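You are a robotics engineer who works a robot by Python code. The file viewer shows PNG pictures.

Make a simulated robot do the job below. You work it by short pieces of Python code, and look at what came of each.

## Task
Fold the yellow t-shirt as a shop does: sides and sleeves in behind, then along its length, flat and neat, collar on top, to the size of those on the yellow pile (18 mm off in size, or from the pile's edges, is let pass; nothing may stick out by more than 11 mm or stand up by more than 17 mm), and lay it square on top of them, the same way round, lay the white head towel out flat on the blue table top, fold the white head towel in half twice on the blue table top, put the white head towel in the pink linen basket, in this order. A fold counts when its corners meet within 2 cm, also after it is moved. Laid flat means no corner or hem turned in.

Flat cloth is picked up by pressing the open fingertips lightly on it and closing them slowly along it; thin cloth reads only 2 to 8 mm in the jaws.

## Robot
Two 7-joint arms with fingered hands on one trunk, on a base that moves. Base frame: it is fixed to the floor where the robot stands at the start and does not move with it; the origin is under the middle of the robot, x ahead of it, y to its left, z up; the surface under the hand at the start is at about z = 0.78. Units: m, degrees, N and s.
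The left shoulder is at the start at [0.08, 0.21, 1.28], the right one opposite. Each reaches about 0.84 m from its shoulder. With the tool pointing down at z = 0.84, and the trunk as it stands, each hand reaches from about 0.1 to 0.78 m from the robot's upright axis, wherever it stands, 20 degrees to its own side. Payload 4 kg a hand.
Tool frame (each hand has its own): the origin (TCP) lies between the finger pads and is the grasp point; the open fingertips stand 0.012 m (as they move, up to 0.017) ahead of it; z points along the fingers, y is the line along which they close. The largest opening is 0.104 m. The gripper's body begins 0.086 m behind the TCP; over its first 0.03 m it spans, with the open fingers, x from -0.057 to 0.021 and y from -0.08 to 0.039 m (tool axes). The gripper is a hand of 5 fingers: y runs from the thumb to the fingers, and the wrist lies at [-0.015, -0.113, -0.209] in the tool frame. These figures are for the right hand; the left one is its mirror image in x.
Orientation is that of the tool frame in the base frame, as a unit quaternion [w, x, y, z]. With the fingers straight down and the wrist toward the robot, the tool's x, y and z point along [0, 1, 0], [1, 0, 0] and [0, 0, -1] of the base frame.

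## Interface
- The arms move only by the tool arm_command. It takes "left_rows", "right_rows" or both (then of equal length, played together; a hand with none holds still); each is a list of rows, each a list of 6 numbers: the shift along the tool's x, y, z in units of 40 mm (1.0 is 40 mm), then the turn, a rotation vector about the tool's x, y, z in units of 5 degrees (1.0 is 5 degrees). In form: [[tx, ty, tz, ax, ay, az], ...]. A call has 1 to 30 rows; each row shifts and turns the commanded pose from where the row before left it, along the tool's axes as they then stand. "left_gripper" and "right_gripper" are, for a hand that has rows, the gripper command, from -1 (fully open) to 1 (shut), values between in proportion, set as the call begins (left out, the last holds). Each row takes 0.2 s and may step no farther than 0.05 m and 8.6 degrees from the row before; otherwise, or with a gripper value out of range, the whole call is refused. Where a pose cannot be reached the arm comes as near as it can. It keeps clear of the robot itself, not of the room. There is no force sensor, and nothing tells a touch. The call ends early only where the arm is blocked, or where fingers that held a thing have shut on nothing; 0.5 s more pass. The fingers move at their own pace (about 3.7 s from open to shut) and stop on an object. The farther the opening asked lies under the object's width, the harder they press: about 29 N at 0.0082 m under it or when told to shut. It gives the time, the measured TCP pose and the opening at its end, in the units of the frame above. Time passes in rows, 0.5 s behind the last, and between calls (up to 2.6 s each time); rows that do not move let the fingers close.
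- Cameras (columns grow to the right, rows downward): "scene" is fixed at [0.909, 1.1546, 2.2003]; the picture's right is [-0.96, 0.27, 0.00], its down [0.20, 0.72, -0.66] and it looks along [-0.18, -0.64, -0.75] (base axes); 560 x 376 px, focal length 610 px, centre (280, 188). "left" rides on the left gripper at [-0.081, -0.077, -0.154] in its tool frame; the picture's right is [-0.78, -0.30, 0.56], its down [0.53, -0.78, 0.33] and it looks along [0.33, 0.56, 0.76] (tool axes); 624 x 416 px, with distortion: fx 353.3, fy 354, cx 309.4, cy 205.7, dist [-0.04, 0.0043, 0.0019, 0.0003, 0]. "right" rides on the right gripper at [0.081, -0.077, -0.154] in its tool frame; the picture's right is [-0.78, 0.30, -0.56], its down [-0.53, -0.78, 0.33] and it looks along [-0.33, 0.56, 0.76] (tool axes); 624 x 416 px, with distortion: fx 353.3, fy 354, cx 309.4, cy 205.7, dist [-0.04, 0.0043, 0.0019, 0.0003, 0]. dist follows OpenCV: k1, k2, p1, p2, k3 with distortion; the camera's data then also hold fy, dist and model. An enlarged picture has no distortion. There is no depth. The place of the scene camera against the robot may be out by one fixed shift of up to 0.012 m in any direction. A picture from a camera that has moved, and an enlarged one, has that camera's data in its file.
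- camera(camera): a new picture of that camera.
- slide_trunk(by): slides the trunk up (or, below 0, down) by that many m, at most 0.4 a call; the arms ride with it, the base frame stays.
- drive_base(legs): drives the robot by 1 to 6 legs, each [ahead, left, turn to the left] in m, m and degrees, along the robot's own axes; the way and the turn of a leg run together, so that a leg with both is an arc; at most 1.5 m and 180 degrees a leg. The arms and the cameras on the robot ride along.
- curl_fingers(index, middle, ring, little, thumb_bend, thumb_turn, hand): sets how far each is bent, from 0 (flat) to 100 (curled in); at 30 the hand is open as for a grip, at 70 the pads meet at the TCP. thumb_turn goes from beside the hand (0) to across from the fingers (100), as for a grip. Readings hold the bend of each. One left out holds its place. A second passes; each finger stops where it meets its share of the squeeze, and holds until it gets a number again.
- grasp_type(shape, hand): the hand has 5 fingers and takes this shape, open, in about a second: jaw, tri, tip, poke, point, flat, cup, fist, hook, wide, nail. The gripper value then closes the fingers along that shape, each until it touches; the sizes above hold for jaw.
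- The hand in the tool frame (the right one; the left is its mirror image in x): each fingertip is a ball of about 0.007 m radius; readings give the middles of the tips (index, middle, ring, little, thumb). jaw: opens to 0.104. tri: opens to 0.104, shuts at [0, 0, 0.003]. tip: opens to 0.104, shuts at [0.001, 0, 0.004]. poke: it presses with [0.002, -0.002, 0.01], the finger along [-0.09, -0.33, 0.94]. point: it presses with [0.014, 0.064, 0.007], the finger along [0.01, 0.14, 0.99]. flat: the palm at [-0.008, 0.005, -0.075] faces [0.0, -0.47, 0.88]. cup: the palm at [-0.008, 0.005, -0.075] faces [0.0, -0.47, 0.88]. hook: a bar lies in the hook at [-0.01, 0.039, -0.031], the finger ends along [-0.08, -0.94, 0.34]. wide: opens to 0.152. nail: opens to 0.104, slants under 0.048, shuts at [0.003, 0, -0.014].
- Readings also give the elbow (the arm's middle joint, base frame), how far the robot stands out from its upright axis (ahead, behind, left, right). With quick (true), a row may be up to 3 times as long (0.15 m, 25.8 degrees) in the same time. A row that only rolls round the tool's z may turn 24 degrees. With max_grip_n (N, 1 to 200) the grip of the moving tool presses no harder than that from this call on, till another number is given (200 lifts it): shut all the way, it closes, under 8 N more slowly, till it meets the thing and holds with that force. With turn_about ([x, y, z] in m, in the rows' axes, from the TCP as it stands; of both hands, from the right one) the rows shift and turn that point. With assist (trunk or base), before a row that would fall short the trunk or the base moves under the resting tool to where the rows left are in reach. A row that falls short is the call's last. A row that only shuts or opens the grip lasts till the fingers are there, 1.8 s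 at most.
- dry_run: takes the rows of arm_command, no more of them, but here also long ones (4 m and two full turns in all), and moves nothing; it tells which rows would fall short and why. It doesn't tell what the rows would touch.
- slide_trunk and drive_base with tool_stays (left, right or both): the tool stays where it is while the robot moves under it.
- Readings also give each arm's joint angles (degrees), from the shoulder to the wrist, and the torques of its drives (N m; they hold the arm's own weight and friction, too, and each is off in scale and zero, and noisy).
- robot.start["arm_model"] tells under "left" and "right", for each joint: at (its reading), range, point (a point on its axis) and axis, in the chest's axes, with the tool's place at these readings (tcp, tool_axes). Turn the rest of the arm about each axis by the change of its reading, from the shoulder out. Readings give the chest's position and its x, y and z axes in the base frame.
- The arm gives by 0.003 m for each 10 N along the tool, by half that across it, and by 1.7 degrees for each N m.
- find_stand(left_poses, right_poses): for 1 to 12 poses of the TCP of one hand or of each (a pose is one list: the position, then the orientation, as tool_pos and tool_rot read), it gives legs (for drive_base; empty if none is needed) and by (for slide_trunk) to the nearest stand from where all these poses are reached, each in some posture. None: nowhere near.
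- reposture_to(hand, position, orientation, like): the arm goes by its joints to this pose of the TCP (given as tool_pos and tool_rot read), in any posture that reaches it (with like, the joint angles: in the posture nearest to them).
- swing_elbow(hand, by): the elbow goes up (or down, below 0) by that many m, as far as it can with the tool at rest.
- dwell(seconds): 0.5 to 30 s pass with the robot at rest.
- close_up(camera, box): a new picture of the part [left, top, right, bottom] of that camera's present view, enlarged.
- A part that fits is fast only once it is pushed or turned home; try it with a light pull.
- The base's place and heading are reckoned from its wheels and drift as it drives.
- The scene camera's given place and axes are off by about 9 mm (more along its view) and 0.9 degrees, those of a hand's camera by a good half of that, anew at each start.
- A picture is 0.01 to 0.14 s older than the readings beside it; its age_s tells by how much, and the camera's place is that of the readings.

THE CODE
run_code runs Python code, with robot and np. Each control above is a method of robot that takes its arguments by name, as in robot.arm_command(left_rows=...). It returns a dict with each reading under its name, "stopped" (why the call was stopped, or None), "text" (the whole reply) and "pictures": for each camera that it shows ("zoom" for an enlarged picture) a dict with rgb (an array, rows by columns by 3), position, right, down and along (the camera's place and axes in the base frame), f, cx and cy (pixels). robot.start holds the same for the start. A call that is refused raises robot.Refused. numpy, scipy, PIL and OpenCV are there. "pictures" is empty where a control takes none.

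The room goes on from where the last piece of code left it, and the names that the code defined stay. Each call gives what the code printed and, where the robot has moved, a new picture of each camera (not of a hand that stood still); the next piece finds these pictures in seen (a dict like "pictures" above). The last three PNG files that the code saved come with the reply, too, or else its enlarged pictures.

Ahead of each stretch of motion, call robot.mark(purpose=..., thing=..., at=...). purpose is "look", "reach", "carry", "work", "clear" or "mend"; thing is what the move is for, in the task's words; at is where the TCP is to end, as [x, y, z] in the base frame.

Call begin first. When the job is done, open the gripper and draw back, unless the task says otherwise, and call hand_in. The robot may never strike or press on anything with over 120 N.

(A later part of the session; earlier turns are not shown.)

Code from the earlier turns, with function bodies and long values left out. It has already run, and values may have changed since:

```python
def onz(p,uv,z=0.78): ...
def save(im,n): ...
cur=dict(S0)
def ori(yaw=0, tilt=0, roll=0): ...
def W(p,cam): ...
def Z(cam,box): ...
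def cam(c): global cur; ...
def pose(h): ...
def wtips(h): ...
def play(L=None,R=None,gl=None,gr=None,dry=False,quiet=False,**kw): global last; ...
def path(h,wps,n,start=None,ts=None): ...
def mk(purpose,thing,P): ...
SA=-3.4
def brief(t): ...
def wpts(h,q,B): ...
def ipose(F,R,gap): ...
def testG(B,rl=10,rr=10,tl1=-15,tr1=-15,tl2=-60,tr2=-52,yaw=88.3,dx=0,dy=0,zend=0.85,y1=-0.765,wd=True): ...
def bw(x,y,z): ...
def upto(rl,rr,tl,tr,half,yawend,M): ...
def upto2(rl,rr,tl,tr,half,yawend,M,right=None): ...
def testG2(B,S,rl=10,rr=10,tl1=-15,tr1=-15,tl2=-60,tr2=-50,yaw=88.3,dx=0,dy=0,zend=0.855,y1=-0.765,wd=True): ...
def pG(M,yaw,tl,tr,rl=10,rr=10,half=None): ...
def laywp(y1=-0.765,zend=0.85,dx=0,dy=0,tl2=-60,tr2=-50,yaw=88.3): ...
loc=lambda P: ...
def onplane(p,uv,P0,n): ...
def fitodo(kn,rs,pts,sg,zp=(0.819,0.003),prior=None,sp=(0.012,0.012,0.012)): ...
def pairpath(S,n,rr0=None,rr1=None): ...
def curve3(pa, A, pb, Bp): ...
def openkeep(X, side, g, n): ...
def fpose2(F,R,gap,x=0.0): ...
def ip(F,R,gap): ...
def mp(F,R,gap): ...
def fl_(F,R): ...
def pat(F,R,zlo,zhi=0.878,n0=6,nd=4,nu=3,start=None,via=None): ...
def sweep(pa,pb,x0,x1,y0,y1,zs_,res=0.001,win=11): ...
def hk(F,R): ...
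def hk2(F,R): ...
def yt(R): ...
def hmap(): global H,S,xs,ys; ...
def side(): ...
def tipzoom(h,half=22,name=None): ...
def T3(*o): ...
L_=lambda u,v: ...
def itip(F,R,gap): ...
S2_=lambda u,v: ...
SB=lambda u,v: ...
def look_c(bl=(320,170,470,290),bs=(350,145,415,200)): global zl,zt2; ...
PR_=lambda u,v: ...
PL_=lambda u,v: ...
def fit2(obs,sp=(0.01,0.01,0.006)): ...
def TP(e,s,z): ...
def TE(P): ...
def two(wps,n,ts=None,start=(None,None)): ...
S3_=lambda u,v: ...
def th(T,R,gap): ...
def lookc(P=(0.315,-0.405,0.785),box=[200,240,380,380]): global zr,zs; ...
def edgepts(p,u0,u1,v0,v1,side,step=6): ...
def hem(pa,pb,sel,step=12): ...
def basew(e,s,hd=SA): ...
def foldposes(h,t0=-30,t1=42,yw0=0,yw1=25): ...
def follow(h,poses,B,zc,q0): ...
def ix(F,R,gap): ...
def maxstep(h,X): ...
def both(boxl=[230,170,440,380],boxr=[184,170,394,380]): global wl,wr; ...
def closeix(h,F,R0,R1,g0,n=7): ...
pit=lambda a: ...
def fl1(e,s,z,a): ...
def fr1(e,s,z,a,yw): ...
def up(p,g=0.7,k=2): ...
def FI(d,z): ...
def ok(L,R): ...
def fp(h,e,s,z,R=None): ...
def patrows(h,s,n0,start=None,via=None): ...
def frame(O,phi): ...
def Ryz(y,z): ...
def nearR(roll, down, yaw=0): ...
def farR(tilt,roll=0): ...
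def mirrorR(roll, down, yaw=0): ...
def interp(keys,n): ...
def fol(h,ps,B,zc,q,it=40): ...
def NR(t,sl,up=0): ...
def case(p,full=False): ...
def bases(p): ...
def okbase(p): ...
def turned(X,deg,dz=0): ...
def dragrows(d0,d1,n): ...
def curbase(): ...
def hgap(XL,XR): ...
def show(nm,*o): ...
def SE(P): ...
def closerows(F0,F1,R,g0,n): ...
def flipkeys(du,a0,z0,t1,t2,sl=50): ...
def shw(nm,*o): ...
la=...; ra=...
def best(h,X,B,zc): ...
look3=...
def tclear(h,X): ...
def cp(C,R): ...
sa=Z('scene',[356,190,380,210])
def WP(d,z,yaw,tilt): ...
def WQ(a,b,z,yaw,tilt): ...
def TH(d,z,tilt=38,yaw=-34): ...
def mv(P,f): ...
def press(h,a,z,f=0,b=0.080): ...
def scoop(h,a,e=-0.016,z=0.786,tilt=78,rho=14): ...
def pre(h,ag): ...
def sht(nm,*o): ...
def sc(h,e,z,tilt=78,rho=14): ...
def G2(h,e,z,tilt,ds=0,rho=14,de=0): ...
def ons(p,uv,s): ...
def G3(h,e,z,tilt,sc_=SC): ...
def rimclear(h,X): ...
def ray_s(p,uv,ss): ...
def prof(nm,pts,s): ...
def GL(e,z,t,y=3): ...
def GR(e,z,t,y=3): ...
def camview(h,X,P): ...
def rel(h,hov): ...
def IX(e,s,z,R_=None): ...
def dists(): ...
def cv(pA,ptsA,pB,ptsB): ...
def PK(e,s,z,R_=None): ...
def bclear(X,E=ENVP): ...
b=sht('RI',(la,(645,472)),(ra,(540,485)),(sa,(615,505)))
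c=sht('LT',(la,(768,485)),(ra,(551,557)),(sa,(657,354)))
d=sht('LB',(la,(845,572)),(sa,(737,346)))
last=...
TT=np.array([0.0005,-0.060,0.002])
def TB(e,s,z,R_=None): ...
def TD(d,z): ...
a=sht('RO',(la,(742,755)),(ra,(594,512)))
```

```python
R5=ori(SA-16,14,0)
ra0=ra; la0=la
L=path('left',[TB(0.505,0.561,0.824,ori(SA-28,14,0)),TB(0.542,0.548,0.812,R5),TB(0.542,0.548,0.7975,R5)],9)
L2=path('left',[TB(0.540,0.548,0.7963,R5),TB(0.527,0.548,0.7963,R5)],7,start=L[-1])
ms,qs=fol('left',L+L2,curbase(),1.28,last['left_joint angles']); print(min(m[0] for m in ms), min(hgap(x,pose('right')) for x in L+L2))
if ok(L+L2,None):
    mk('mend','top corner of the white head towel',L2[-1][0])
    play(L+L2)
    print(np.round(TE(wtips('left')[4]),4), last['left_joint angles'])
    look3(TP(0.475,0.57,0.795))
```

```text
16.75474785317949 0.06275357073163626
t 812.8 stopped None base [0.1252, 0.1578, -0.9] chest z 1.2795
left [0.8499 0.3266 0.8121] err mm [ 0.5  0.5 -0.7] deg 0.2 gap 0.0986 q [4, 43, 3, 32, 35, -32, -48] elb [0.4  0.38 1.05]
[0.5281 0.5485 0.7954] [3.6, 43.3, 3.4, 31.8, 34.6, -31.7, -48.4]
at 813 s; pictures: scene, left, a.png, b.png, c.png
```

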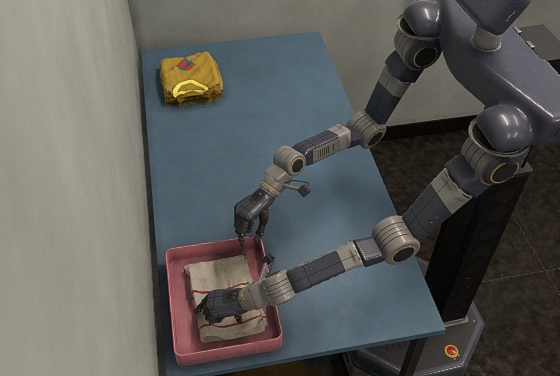

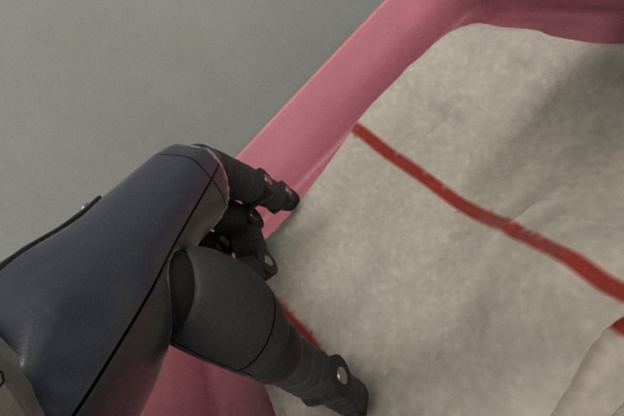

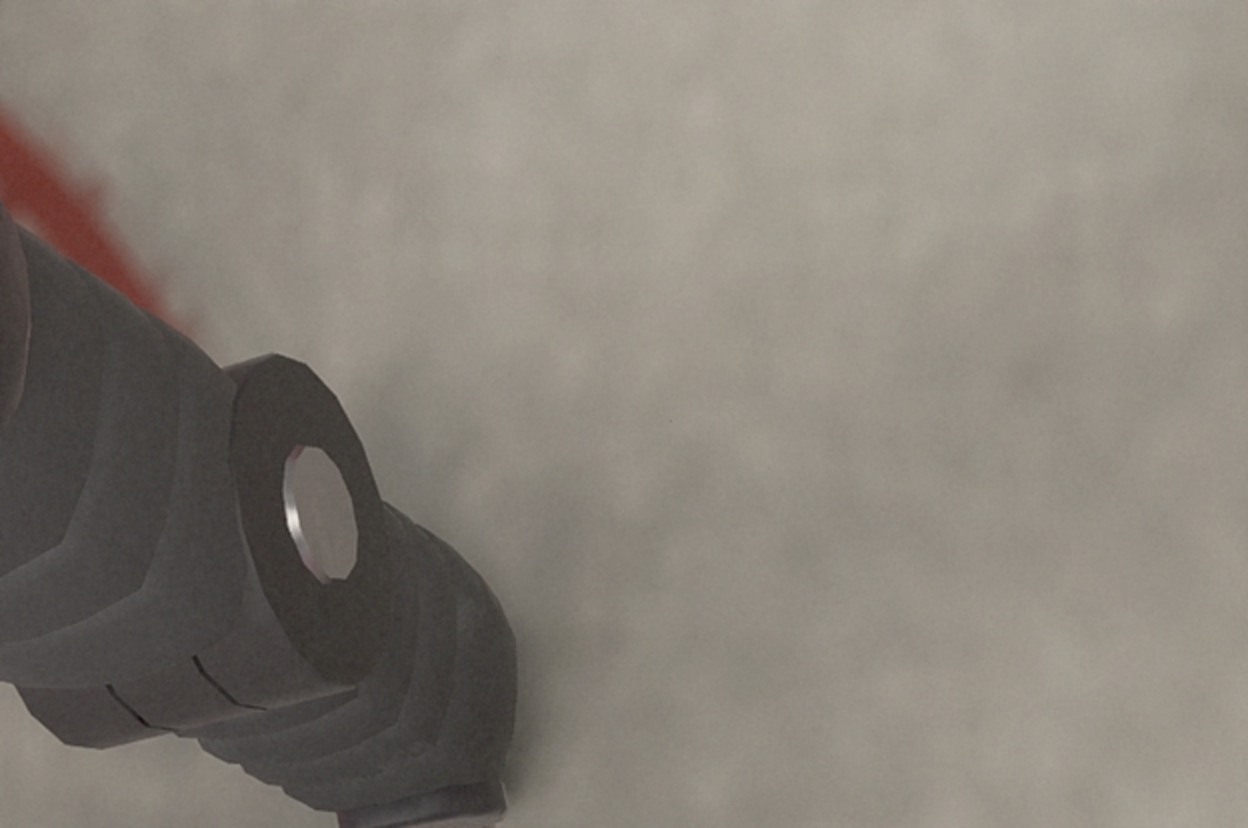

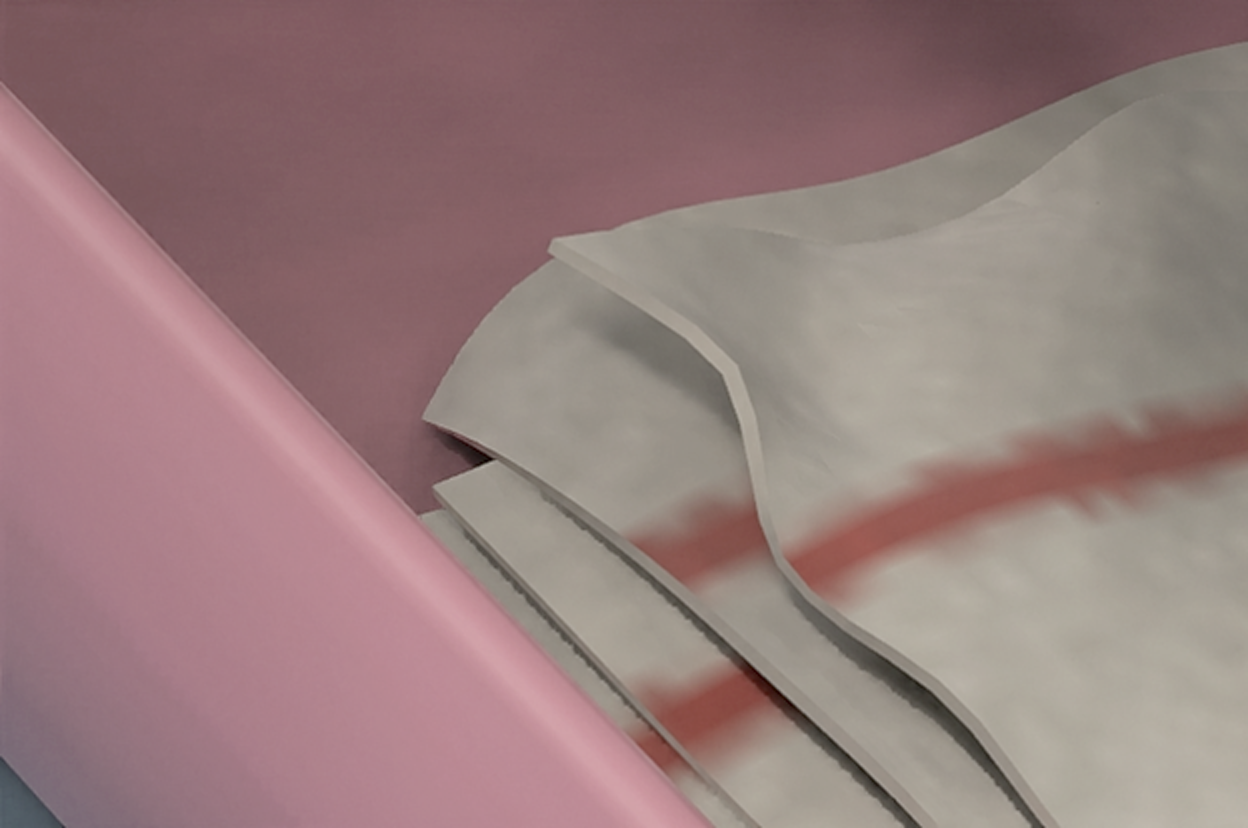

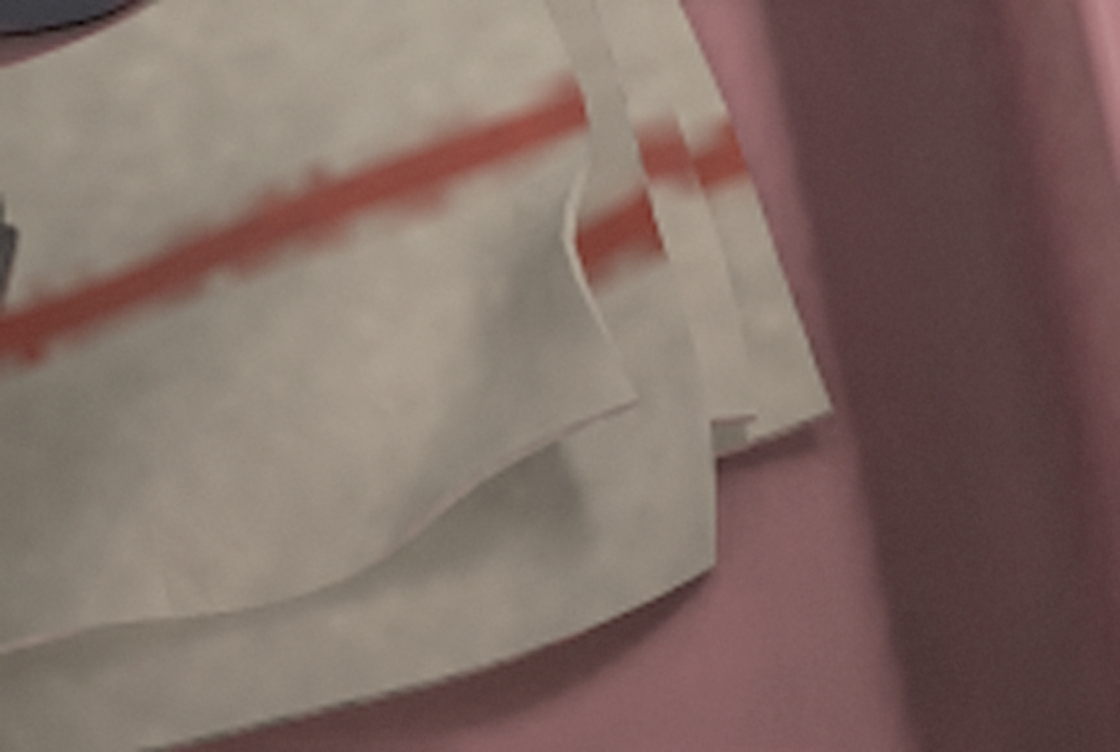

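```python
def four(r4,s4):
    global a,b,c,d
    a,b,c,d=[sht(n,(ra,u),(sa,v)) for n,u,v in zip(('RO','RI','LT','LB'),r4,s4)]
    dists()
a=sht('RO',(ra,(553,240)),(sa,(637,401))); b=sht('RI',(ra,(424,417)),(sa,(716,566))); c=sht('LT',(ra,(433,486)),(sa,(756,416)))
print(TE(onz(sa,np.array([831,410])/2,0.7894)))
L=path('left',[TB(0.526,0.548,0.7956,R5),TB(0.518,0.548,0.7956,R5)],5)
play(L); print(np.round(TE(wtips('left')[4]),4))
look3(TP(0.475,0.57,0.795))
```

```text
RO [0.4722 0.5781 0.807 ] [0.4 0.4]
RI [0.4668 0.5832 0.7869] [0.5 0.5]
LT [0.4613 0.5728 0.7915] [0.4 0.4]
[0.4544937  0.57238202 0.7894    ]
t 814.1 stopped None base [0.1252, 0.1578, -0.9] chest z 1.2795
left [0.8407 0.3271 0.8115] err mm [ 0.3  0.5 -0.6] deg 0.2 gap 0.1001 q [4, 41, 3, 36, 34, -33, -47] elb [0.39 0.37 1.04]
[0.5189 0.5485 0.7948]
at 814 s; pictures: scene, left, a.png, b.png, c.png
```

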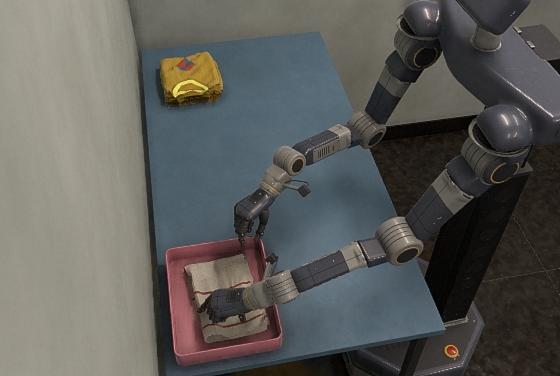

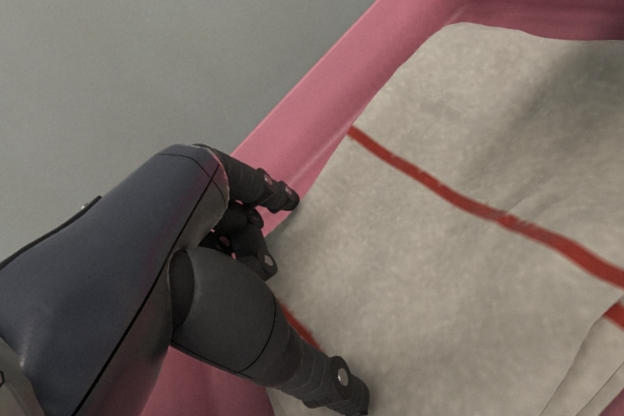

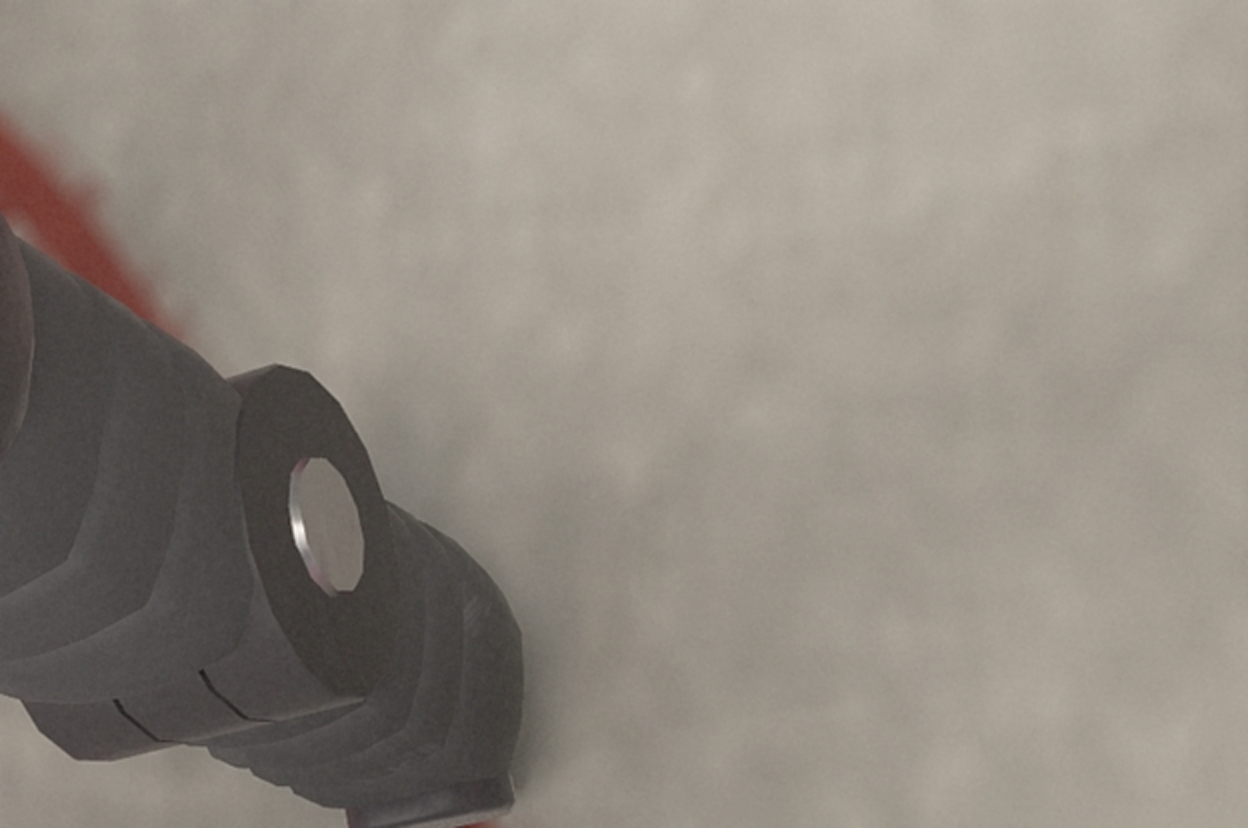

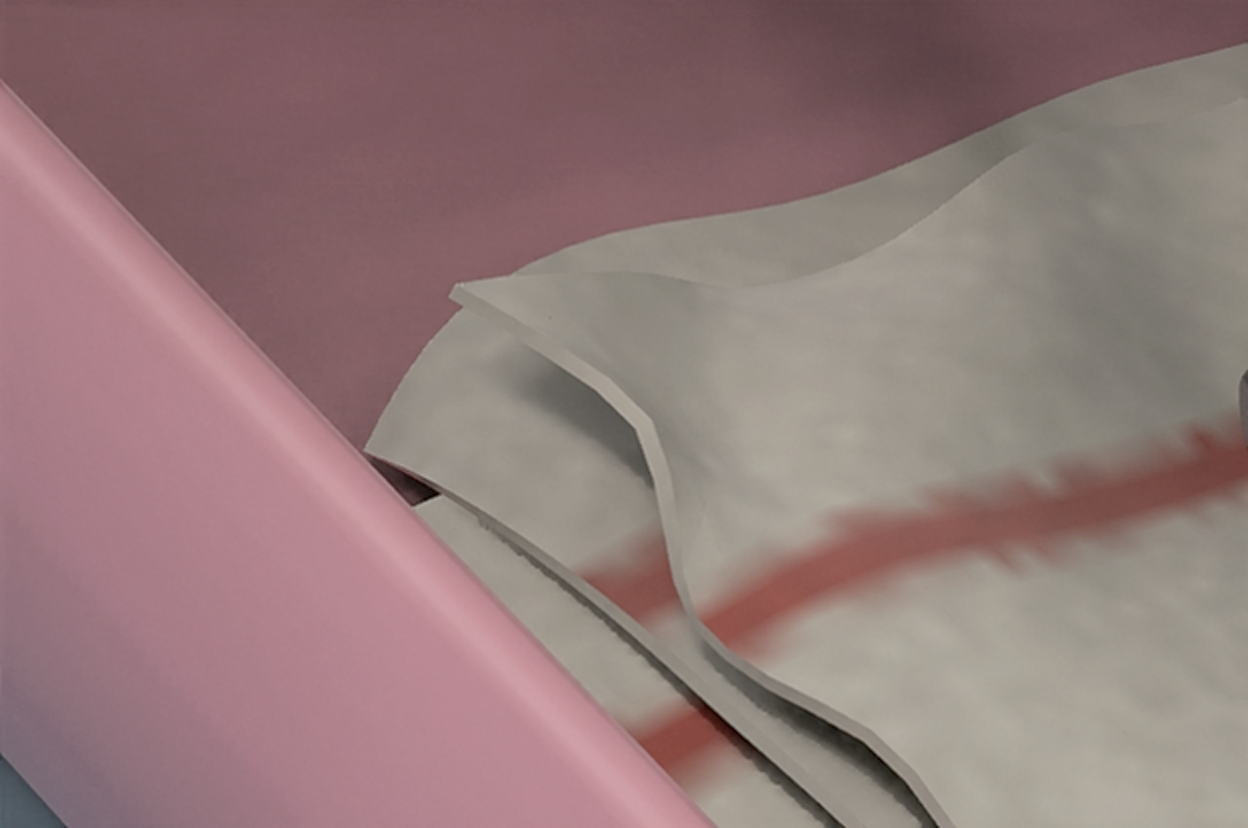

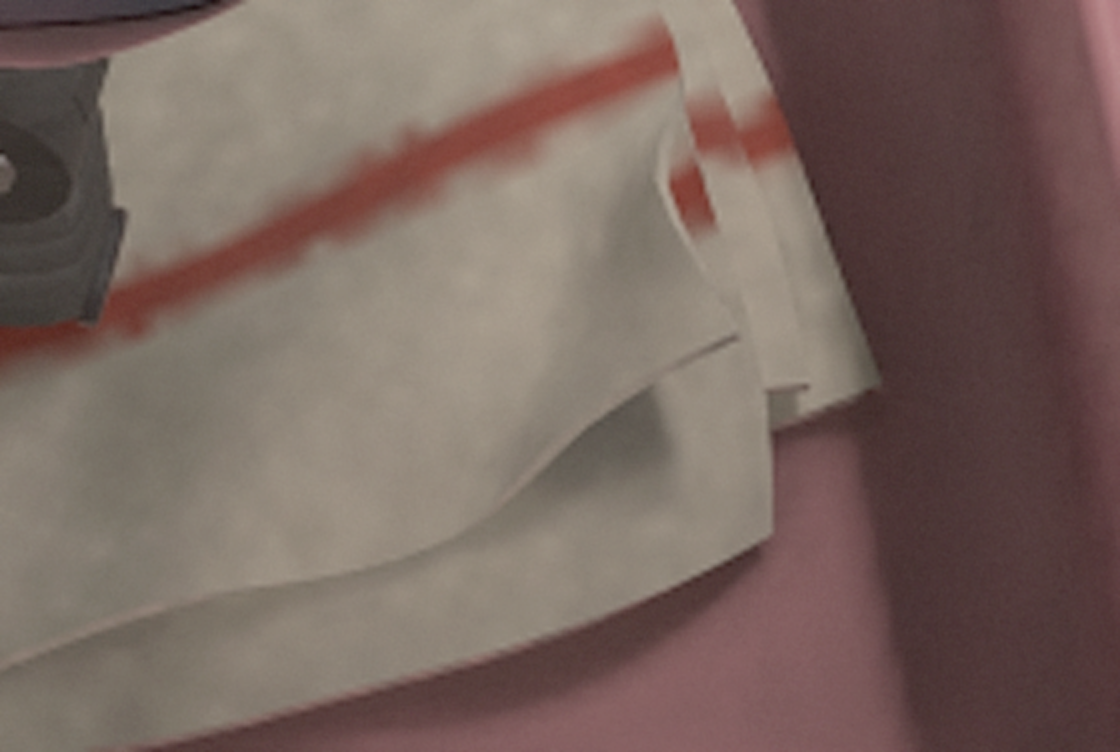

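```python
a=sht('RO',(ra,(455,285)),(sa,(737,337))); b=sht('RI',(ra,(366,451)),(sa,(772,537)))
c=onz(sa,np.array([807,385])/2,0.7915); d=onz(sa,np.array([880,385])/2,0.7894)
print(TE(c),TE(d)); dists()
```

```text
RO [0.4632 0.5749 0.8089] [0.5 0.5]
RI [0.4616 0.5816 0.7871] [0.5 0.5]
[0.45623938 0.57086169 0.7915    ] [0.4500319  0.57085706 0.7894    ]
[[ 0.  22.9 19.1 23.8]
 [22.9  0.  12.8 16. ]
 [19.1 12.8  0.   6.6]
 [23.8 16.   6.6  0. ]]
[[ 0.   6.9  8.  13.7]
 [ 6.9  0.  12.  15.8]
 [ 8.  12.   0.   6.2]
 [13.7 15.8  6.2  0. ]]
at 814 s; pictures: none, as the robot has not moved
```

```python
for uv in [(860,430),(905,740),(765,20),(1000,60),(1080,740)]:
    print(uv,np.round(TE(onz(sa,np.array(uv)/2,0.783)),4),np.round(TE(onz(sa,np.array(uv)/2,0.836)),4))
p=Z('scene',[265,305,295,350]); save(np.clip(up(p,1.3).astype(float)*1.5,0,255).astype(np.uint8),'a.png')
```

```text
(860, 430) [0.4518 0.5711 0.783 ] [0.457  0.6006 0.836 ]
(905, 740) [0.4535 0.6002 0.783 ] [0.4586 0.6286 0.836 ]
(765, 20) [0.4526 0.531  0.783 ] [0.4577 0.562  0.836 ]
(1000, 60) [0.4336 0.5387 0.783 ] [0.4395 0.5693 0.836 ]
(1080, 740) [0.4392 0.603  0.783 ] [0.4448 0.6313 0.836 ]
at 814 s; pictures: a.png
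```

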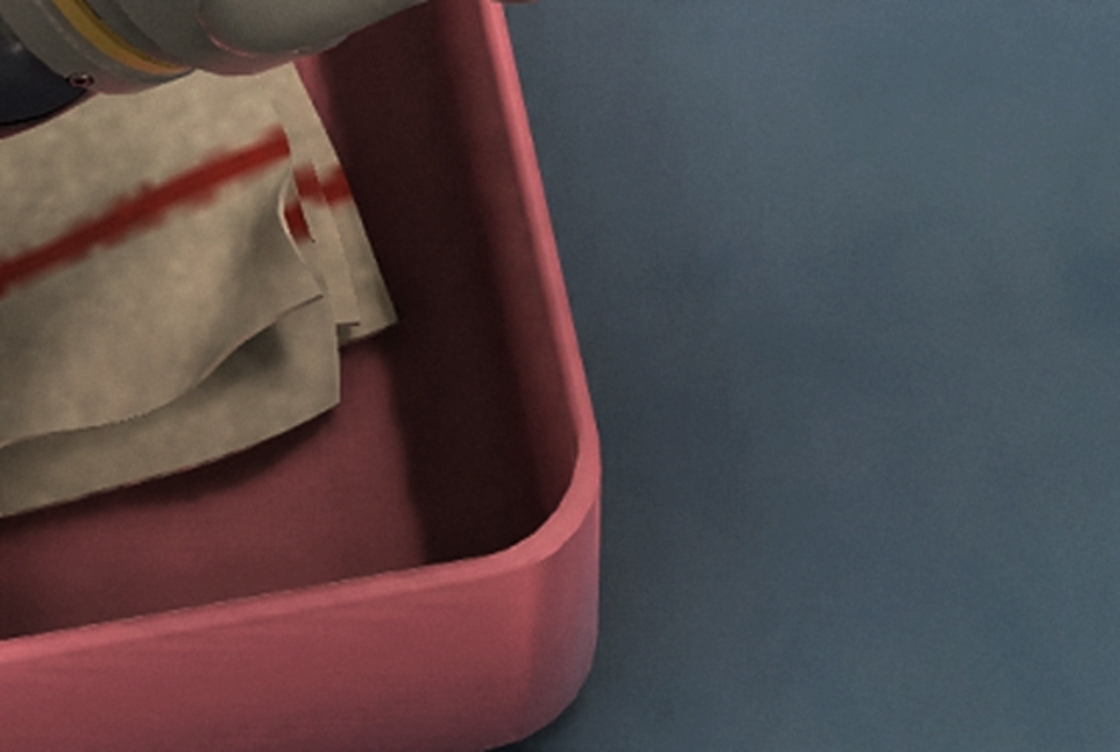

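```python
L=path('left',[TB(0.5085,0.5497,0.7957,R5)],5)
L2=path('left',[TB(0.5075,0.550,0.801,R5),TB(0.505,0.552,0.815,R5)],5,start=L[-1])
play(L+L2); print(np.round(TE(wtips('left')[4]),4))
look3(TP(0.462,0.572,0.797))
```

```text
t 816.5 stopped None base [0.1252, 0.1578, -0.9] chest z 1.2795
left [0.8282 0.3317 0.831 ] err mm [ 0.5  0.3 -0.5] deg 0.1 gap 0.1001 q [4, 37, 3, 45, 30, -38, -42] elb [0.38 0.38 1.03]
[0.5054 0.5507 0.8146]
at 817 s; pictures: scene, left, a.png, b.png, c.png
```

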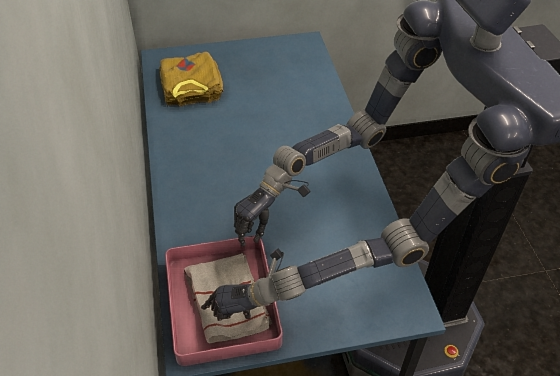

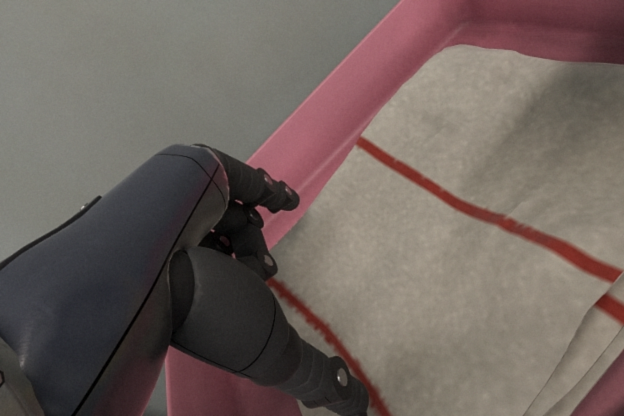

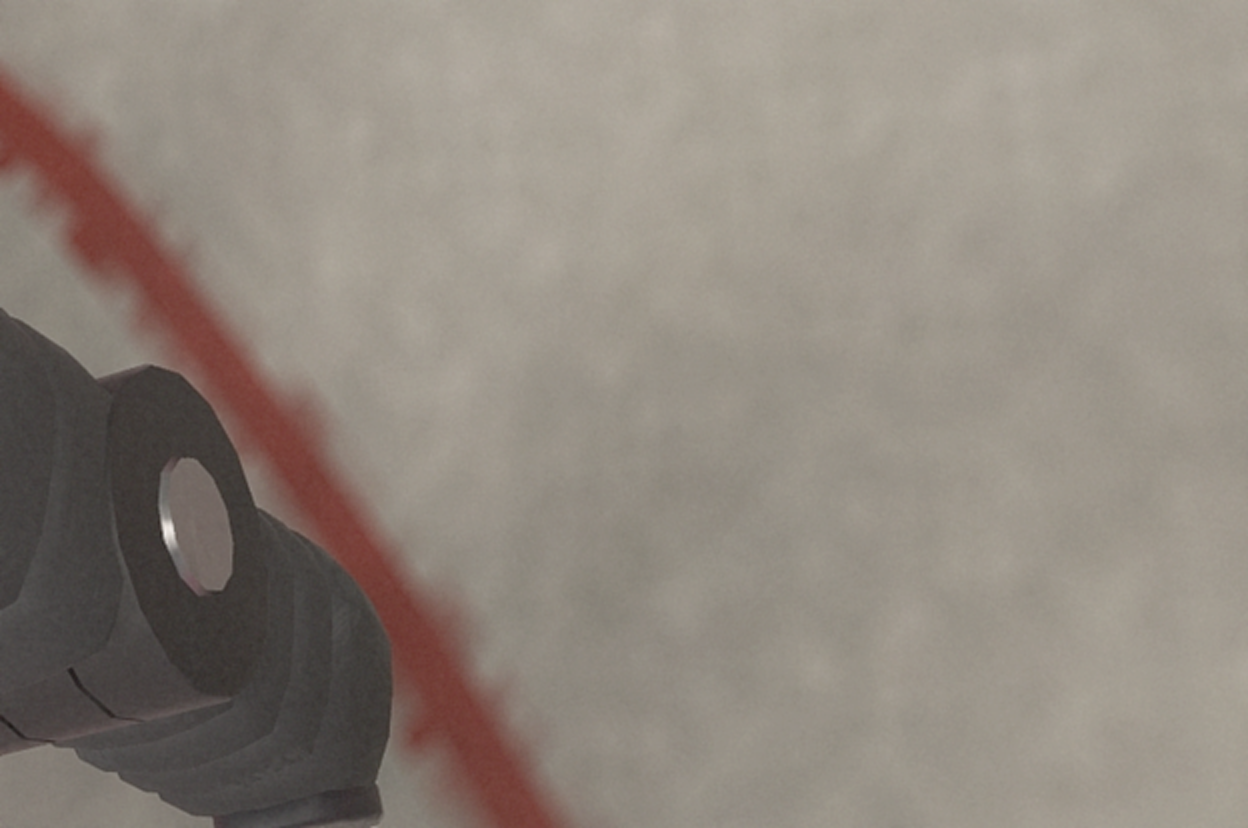

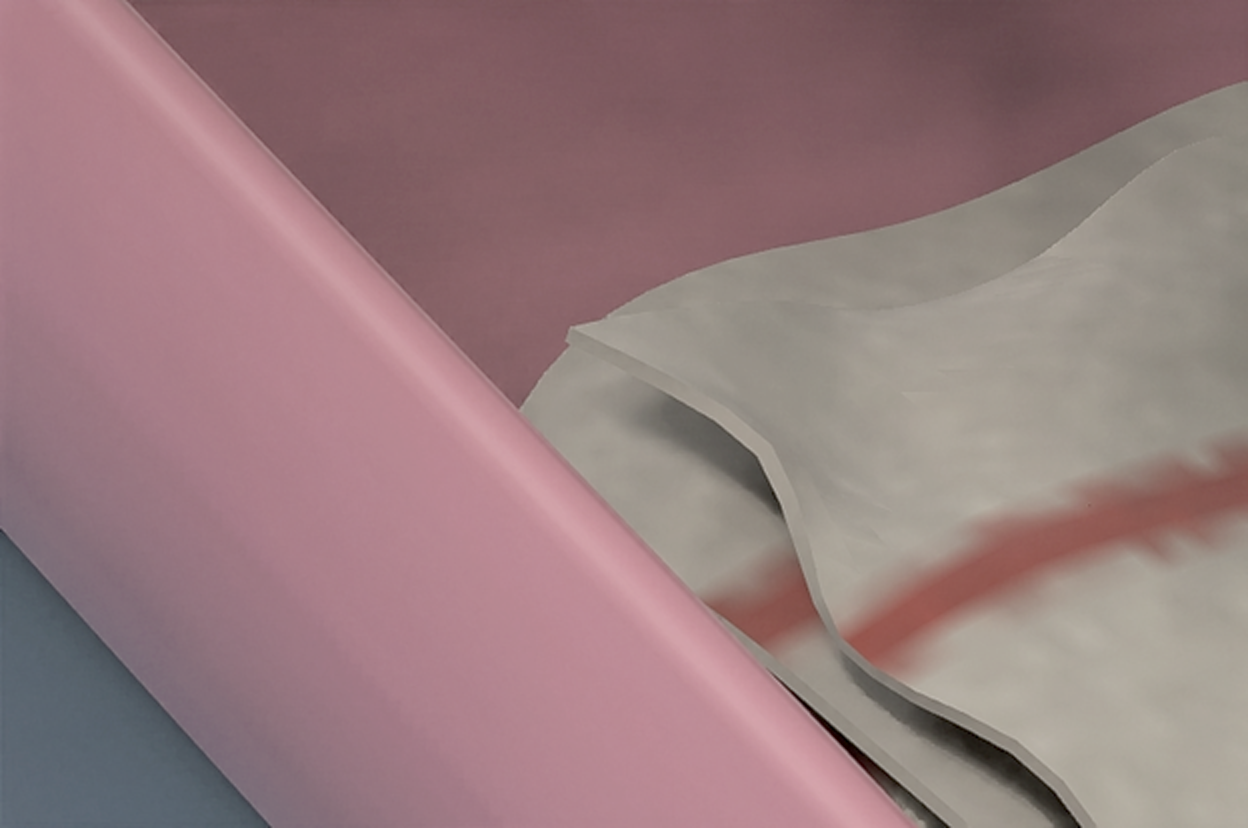

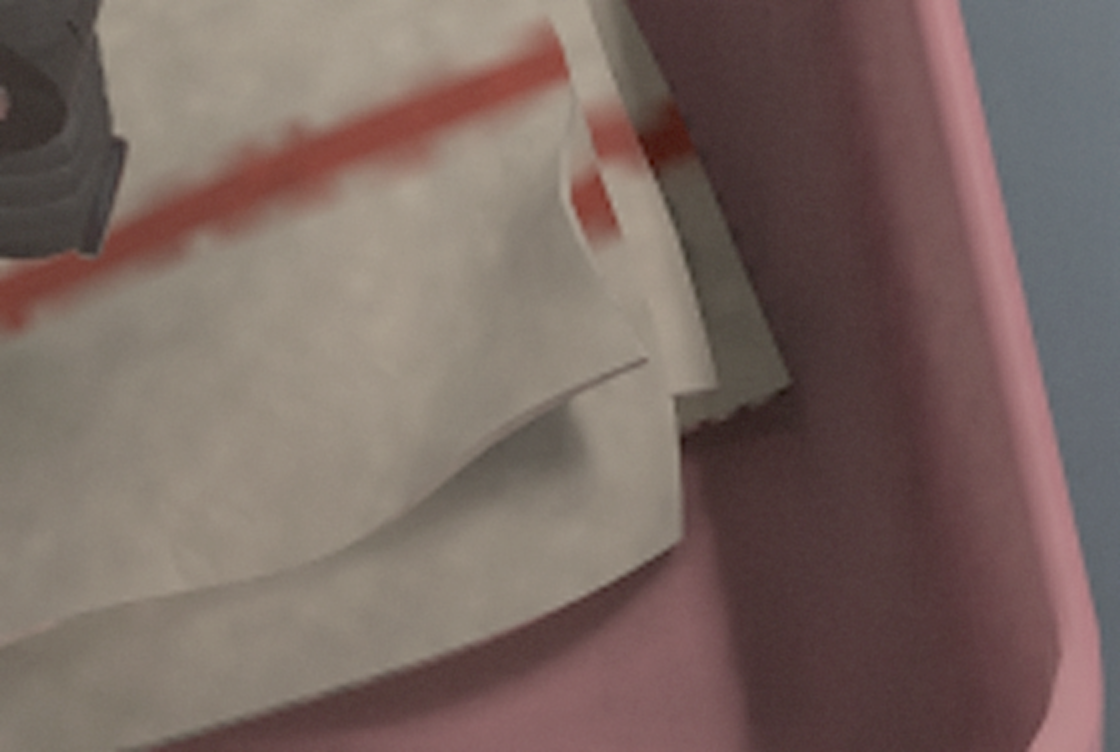

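```python
a=sht('RO',(ra,(570,327)),(sa,(648,358)))
b=onz(sa,np.array([682,540])/2,0.7869); c=onz(sa,np.array([717,386])/2,0.7915); d=onz(sa,np.array([791,381])/2,0.7894)
print(TE(b),TE(c),TE(d)); dists()
print(np.round(TE(np.array(W(cur['right'],'right')['position'])),3) if isinstance(W(cur['right'],'right'),dict) else '')
```

```text
RO [0.4575 0.5738 0.807 ] [0.6 0.6]
[0.45540208 0.58019606 0.7869    ] [0.45032571 0.56911946 0.7915    ] [0.44393152 0.56866627 0.7894    ]
[[ 0.  21.2 17.7 22.8]
 [21.2  0.  13.  16.5]
 [17.7 13.   0.   6.7]
 [22.8 16.5  6.7  0. ]]
[[ 0.   6.7  8.6 14.5]
 [ 6.7  0.  12.2 16.3]
 [ 8.6 12.2  0.   6.4]
 [14.5 16.3  6.4  0. ]]
[0.331 0.365 1.038]
at 817 s; pictures: none, as the robot has not moved
```

```python
R6=ori(SA-45,14,0)
L=path('left',[TB(0.482,0.563,0.826,ori(SA-30,14,0)),TB(0.4565,0.5760,0.822,R6)],7)
L2=path('left',[TB(0.4555,0.5768,0.808,R6),TB(0.4545,0.5778,0.7945,R6)],7,start=L[-1])
ms,qs=fol('left',L+L2,curbase(),1.28,last['left_joint angles']); print(min(m[0] for m in ms), min(hgap(x,pose('right')) for x in L+L2), rimclear('left',L2[-1]))
if ok(L+L2,None):
    mk('mend','top corner of the white head towel',L2[-1][0])
    play(L+L2)
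    print(np.round(TE(wtips('left')[4]),4))
    look3(TP(0.462,0.572,0.797))
```

```text
36.786282538584466 0.08532449545454847 (0.018, 2)
t 819.6 stopped None base [0.1252, 0.1578, -0.9] chest z 1.2794
left [0.763  0.3366 0.8102] err mm [ 0.5  0.3 -0.8] deg 0.1 gap 0.1001 q [14, 37, 0, 42, 52, -60, -81] elb [0.37 0.4  1.03]
[0.4541 0.5767 0.7939]
at 820 s; pictures: scene, left, a.png, b.png, c.png
```

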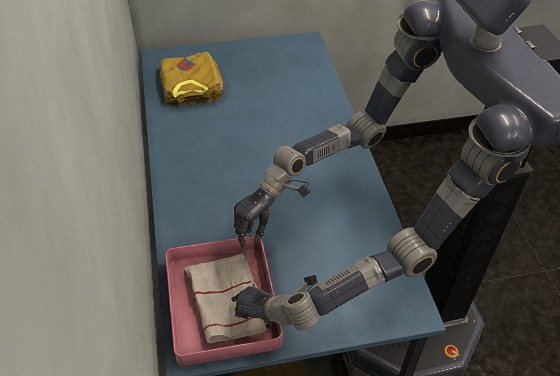

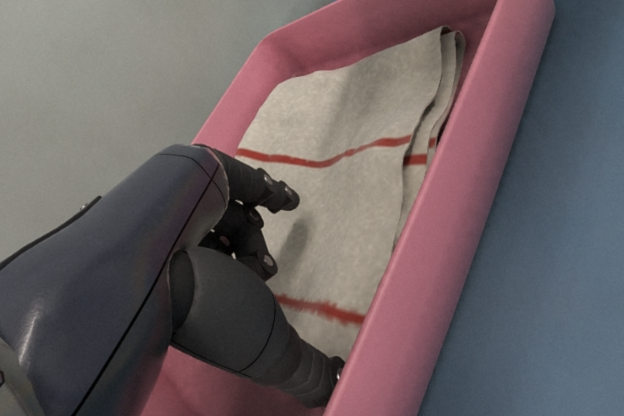

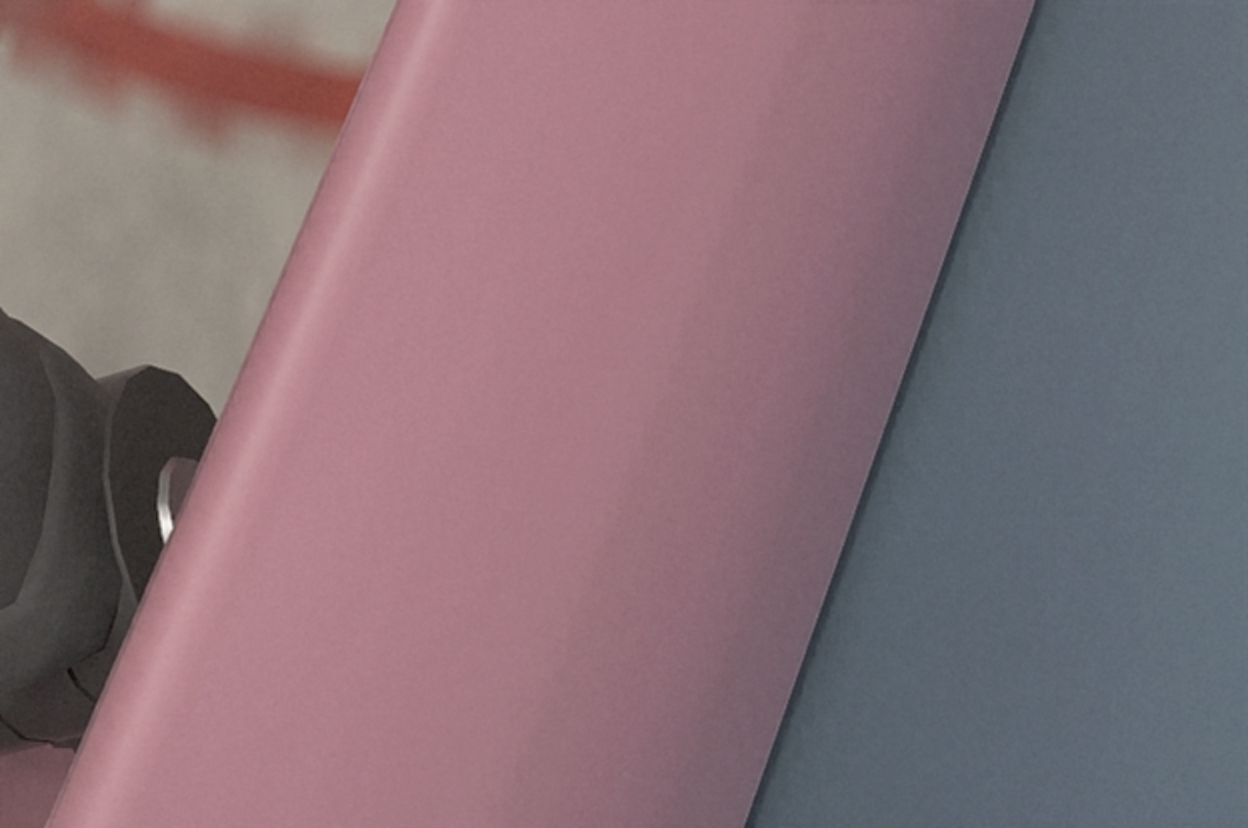

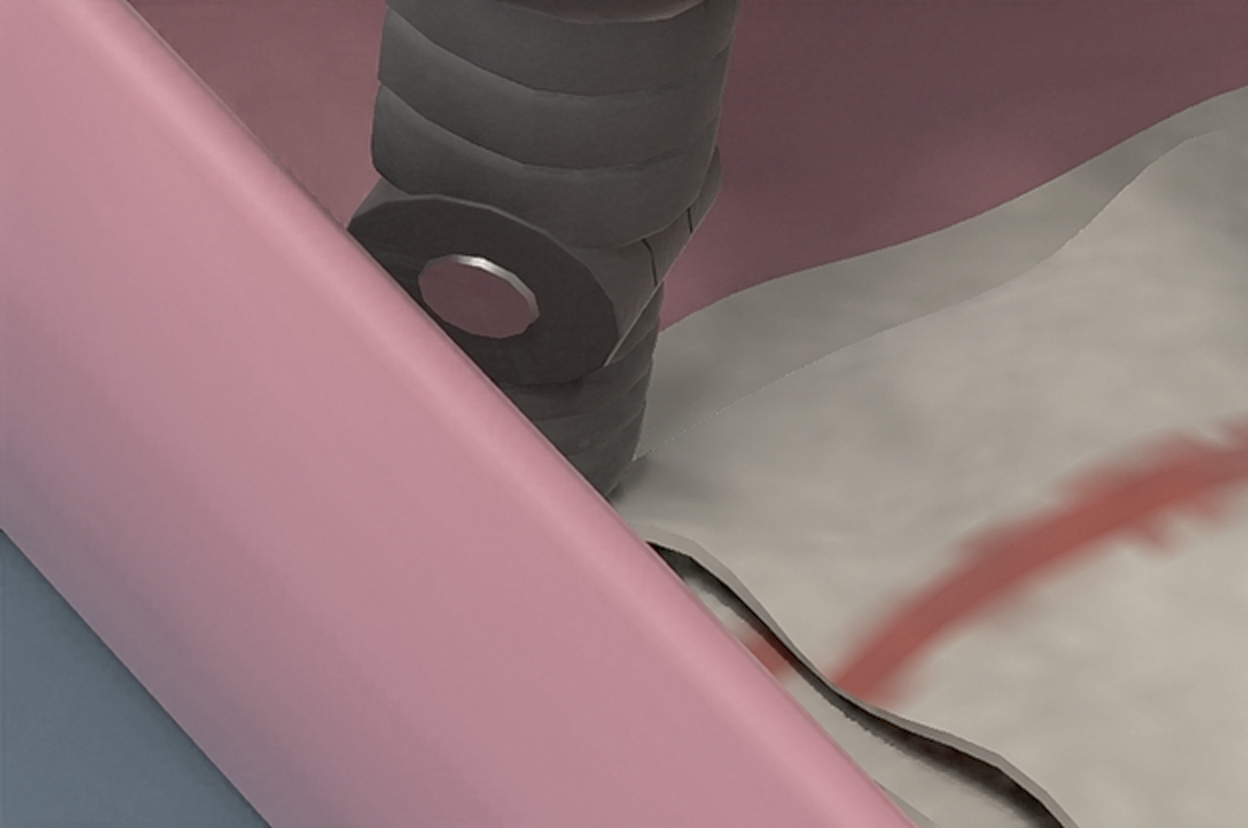

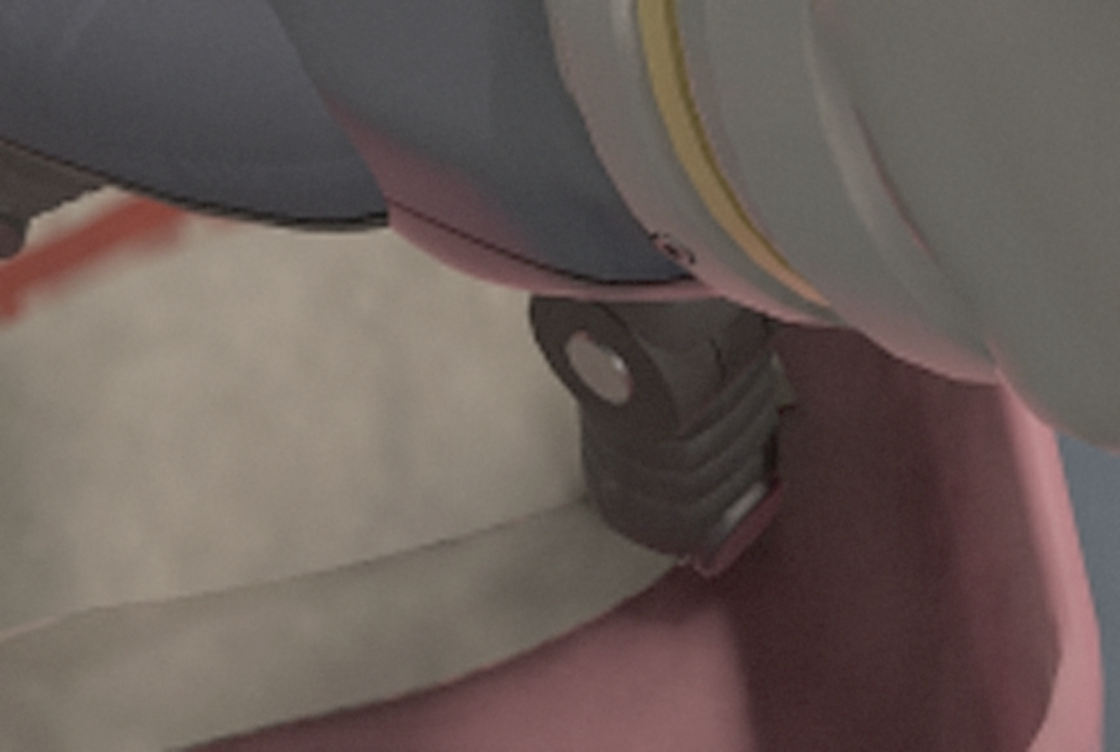

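```python
L=path('left',[TB(0.455,0.5768,0.7937,R6),TB(0.458,0.5685,0.7945,R6)],6)
play(L); print(np.round(TE(wtips('left')[4]),4))
look3(TP(0.462,0.562,0.797))
```

```text
t 821.2 stopped None base [0.1252, 0.1578, -0.9] chest z 1.2794
left [0.7657 0.3274 0.8104] err mm [ 0.3  0.6 -0.6] deg 0.1 gap 0.0979 q [13, 37, 0, 42, 52, -60, -80] elb [0.37 0.4  1.03]
[0.4581 0.5677 0.7941]
at 821 s; pictures: scene, left, a.png, b.png, c.png
```

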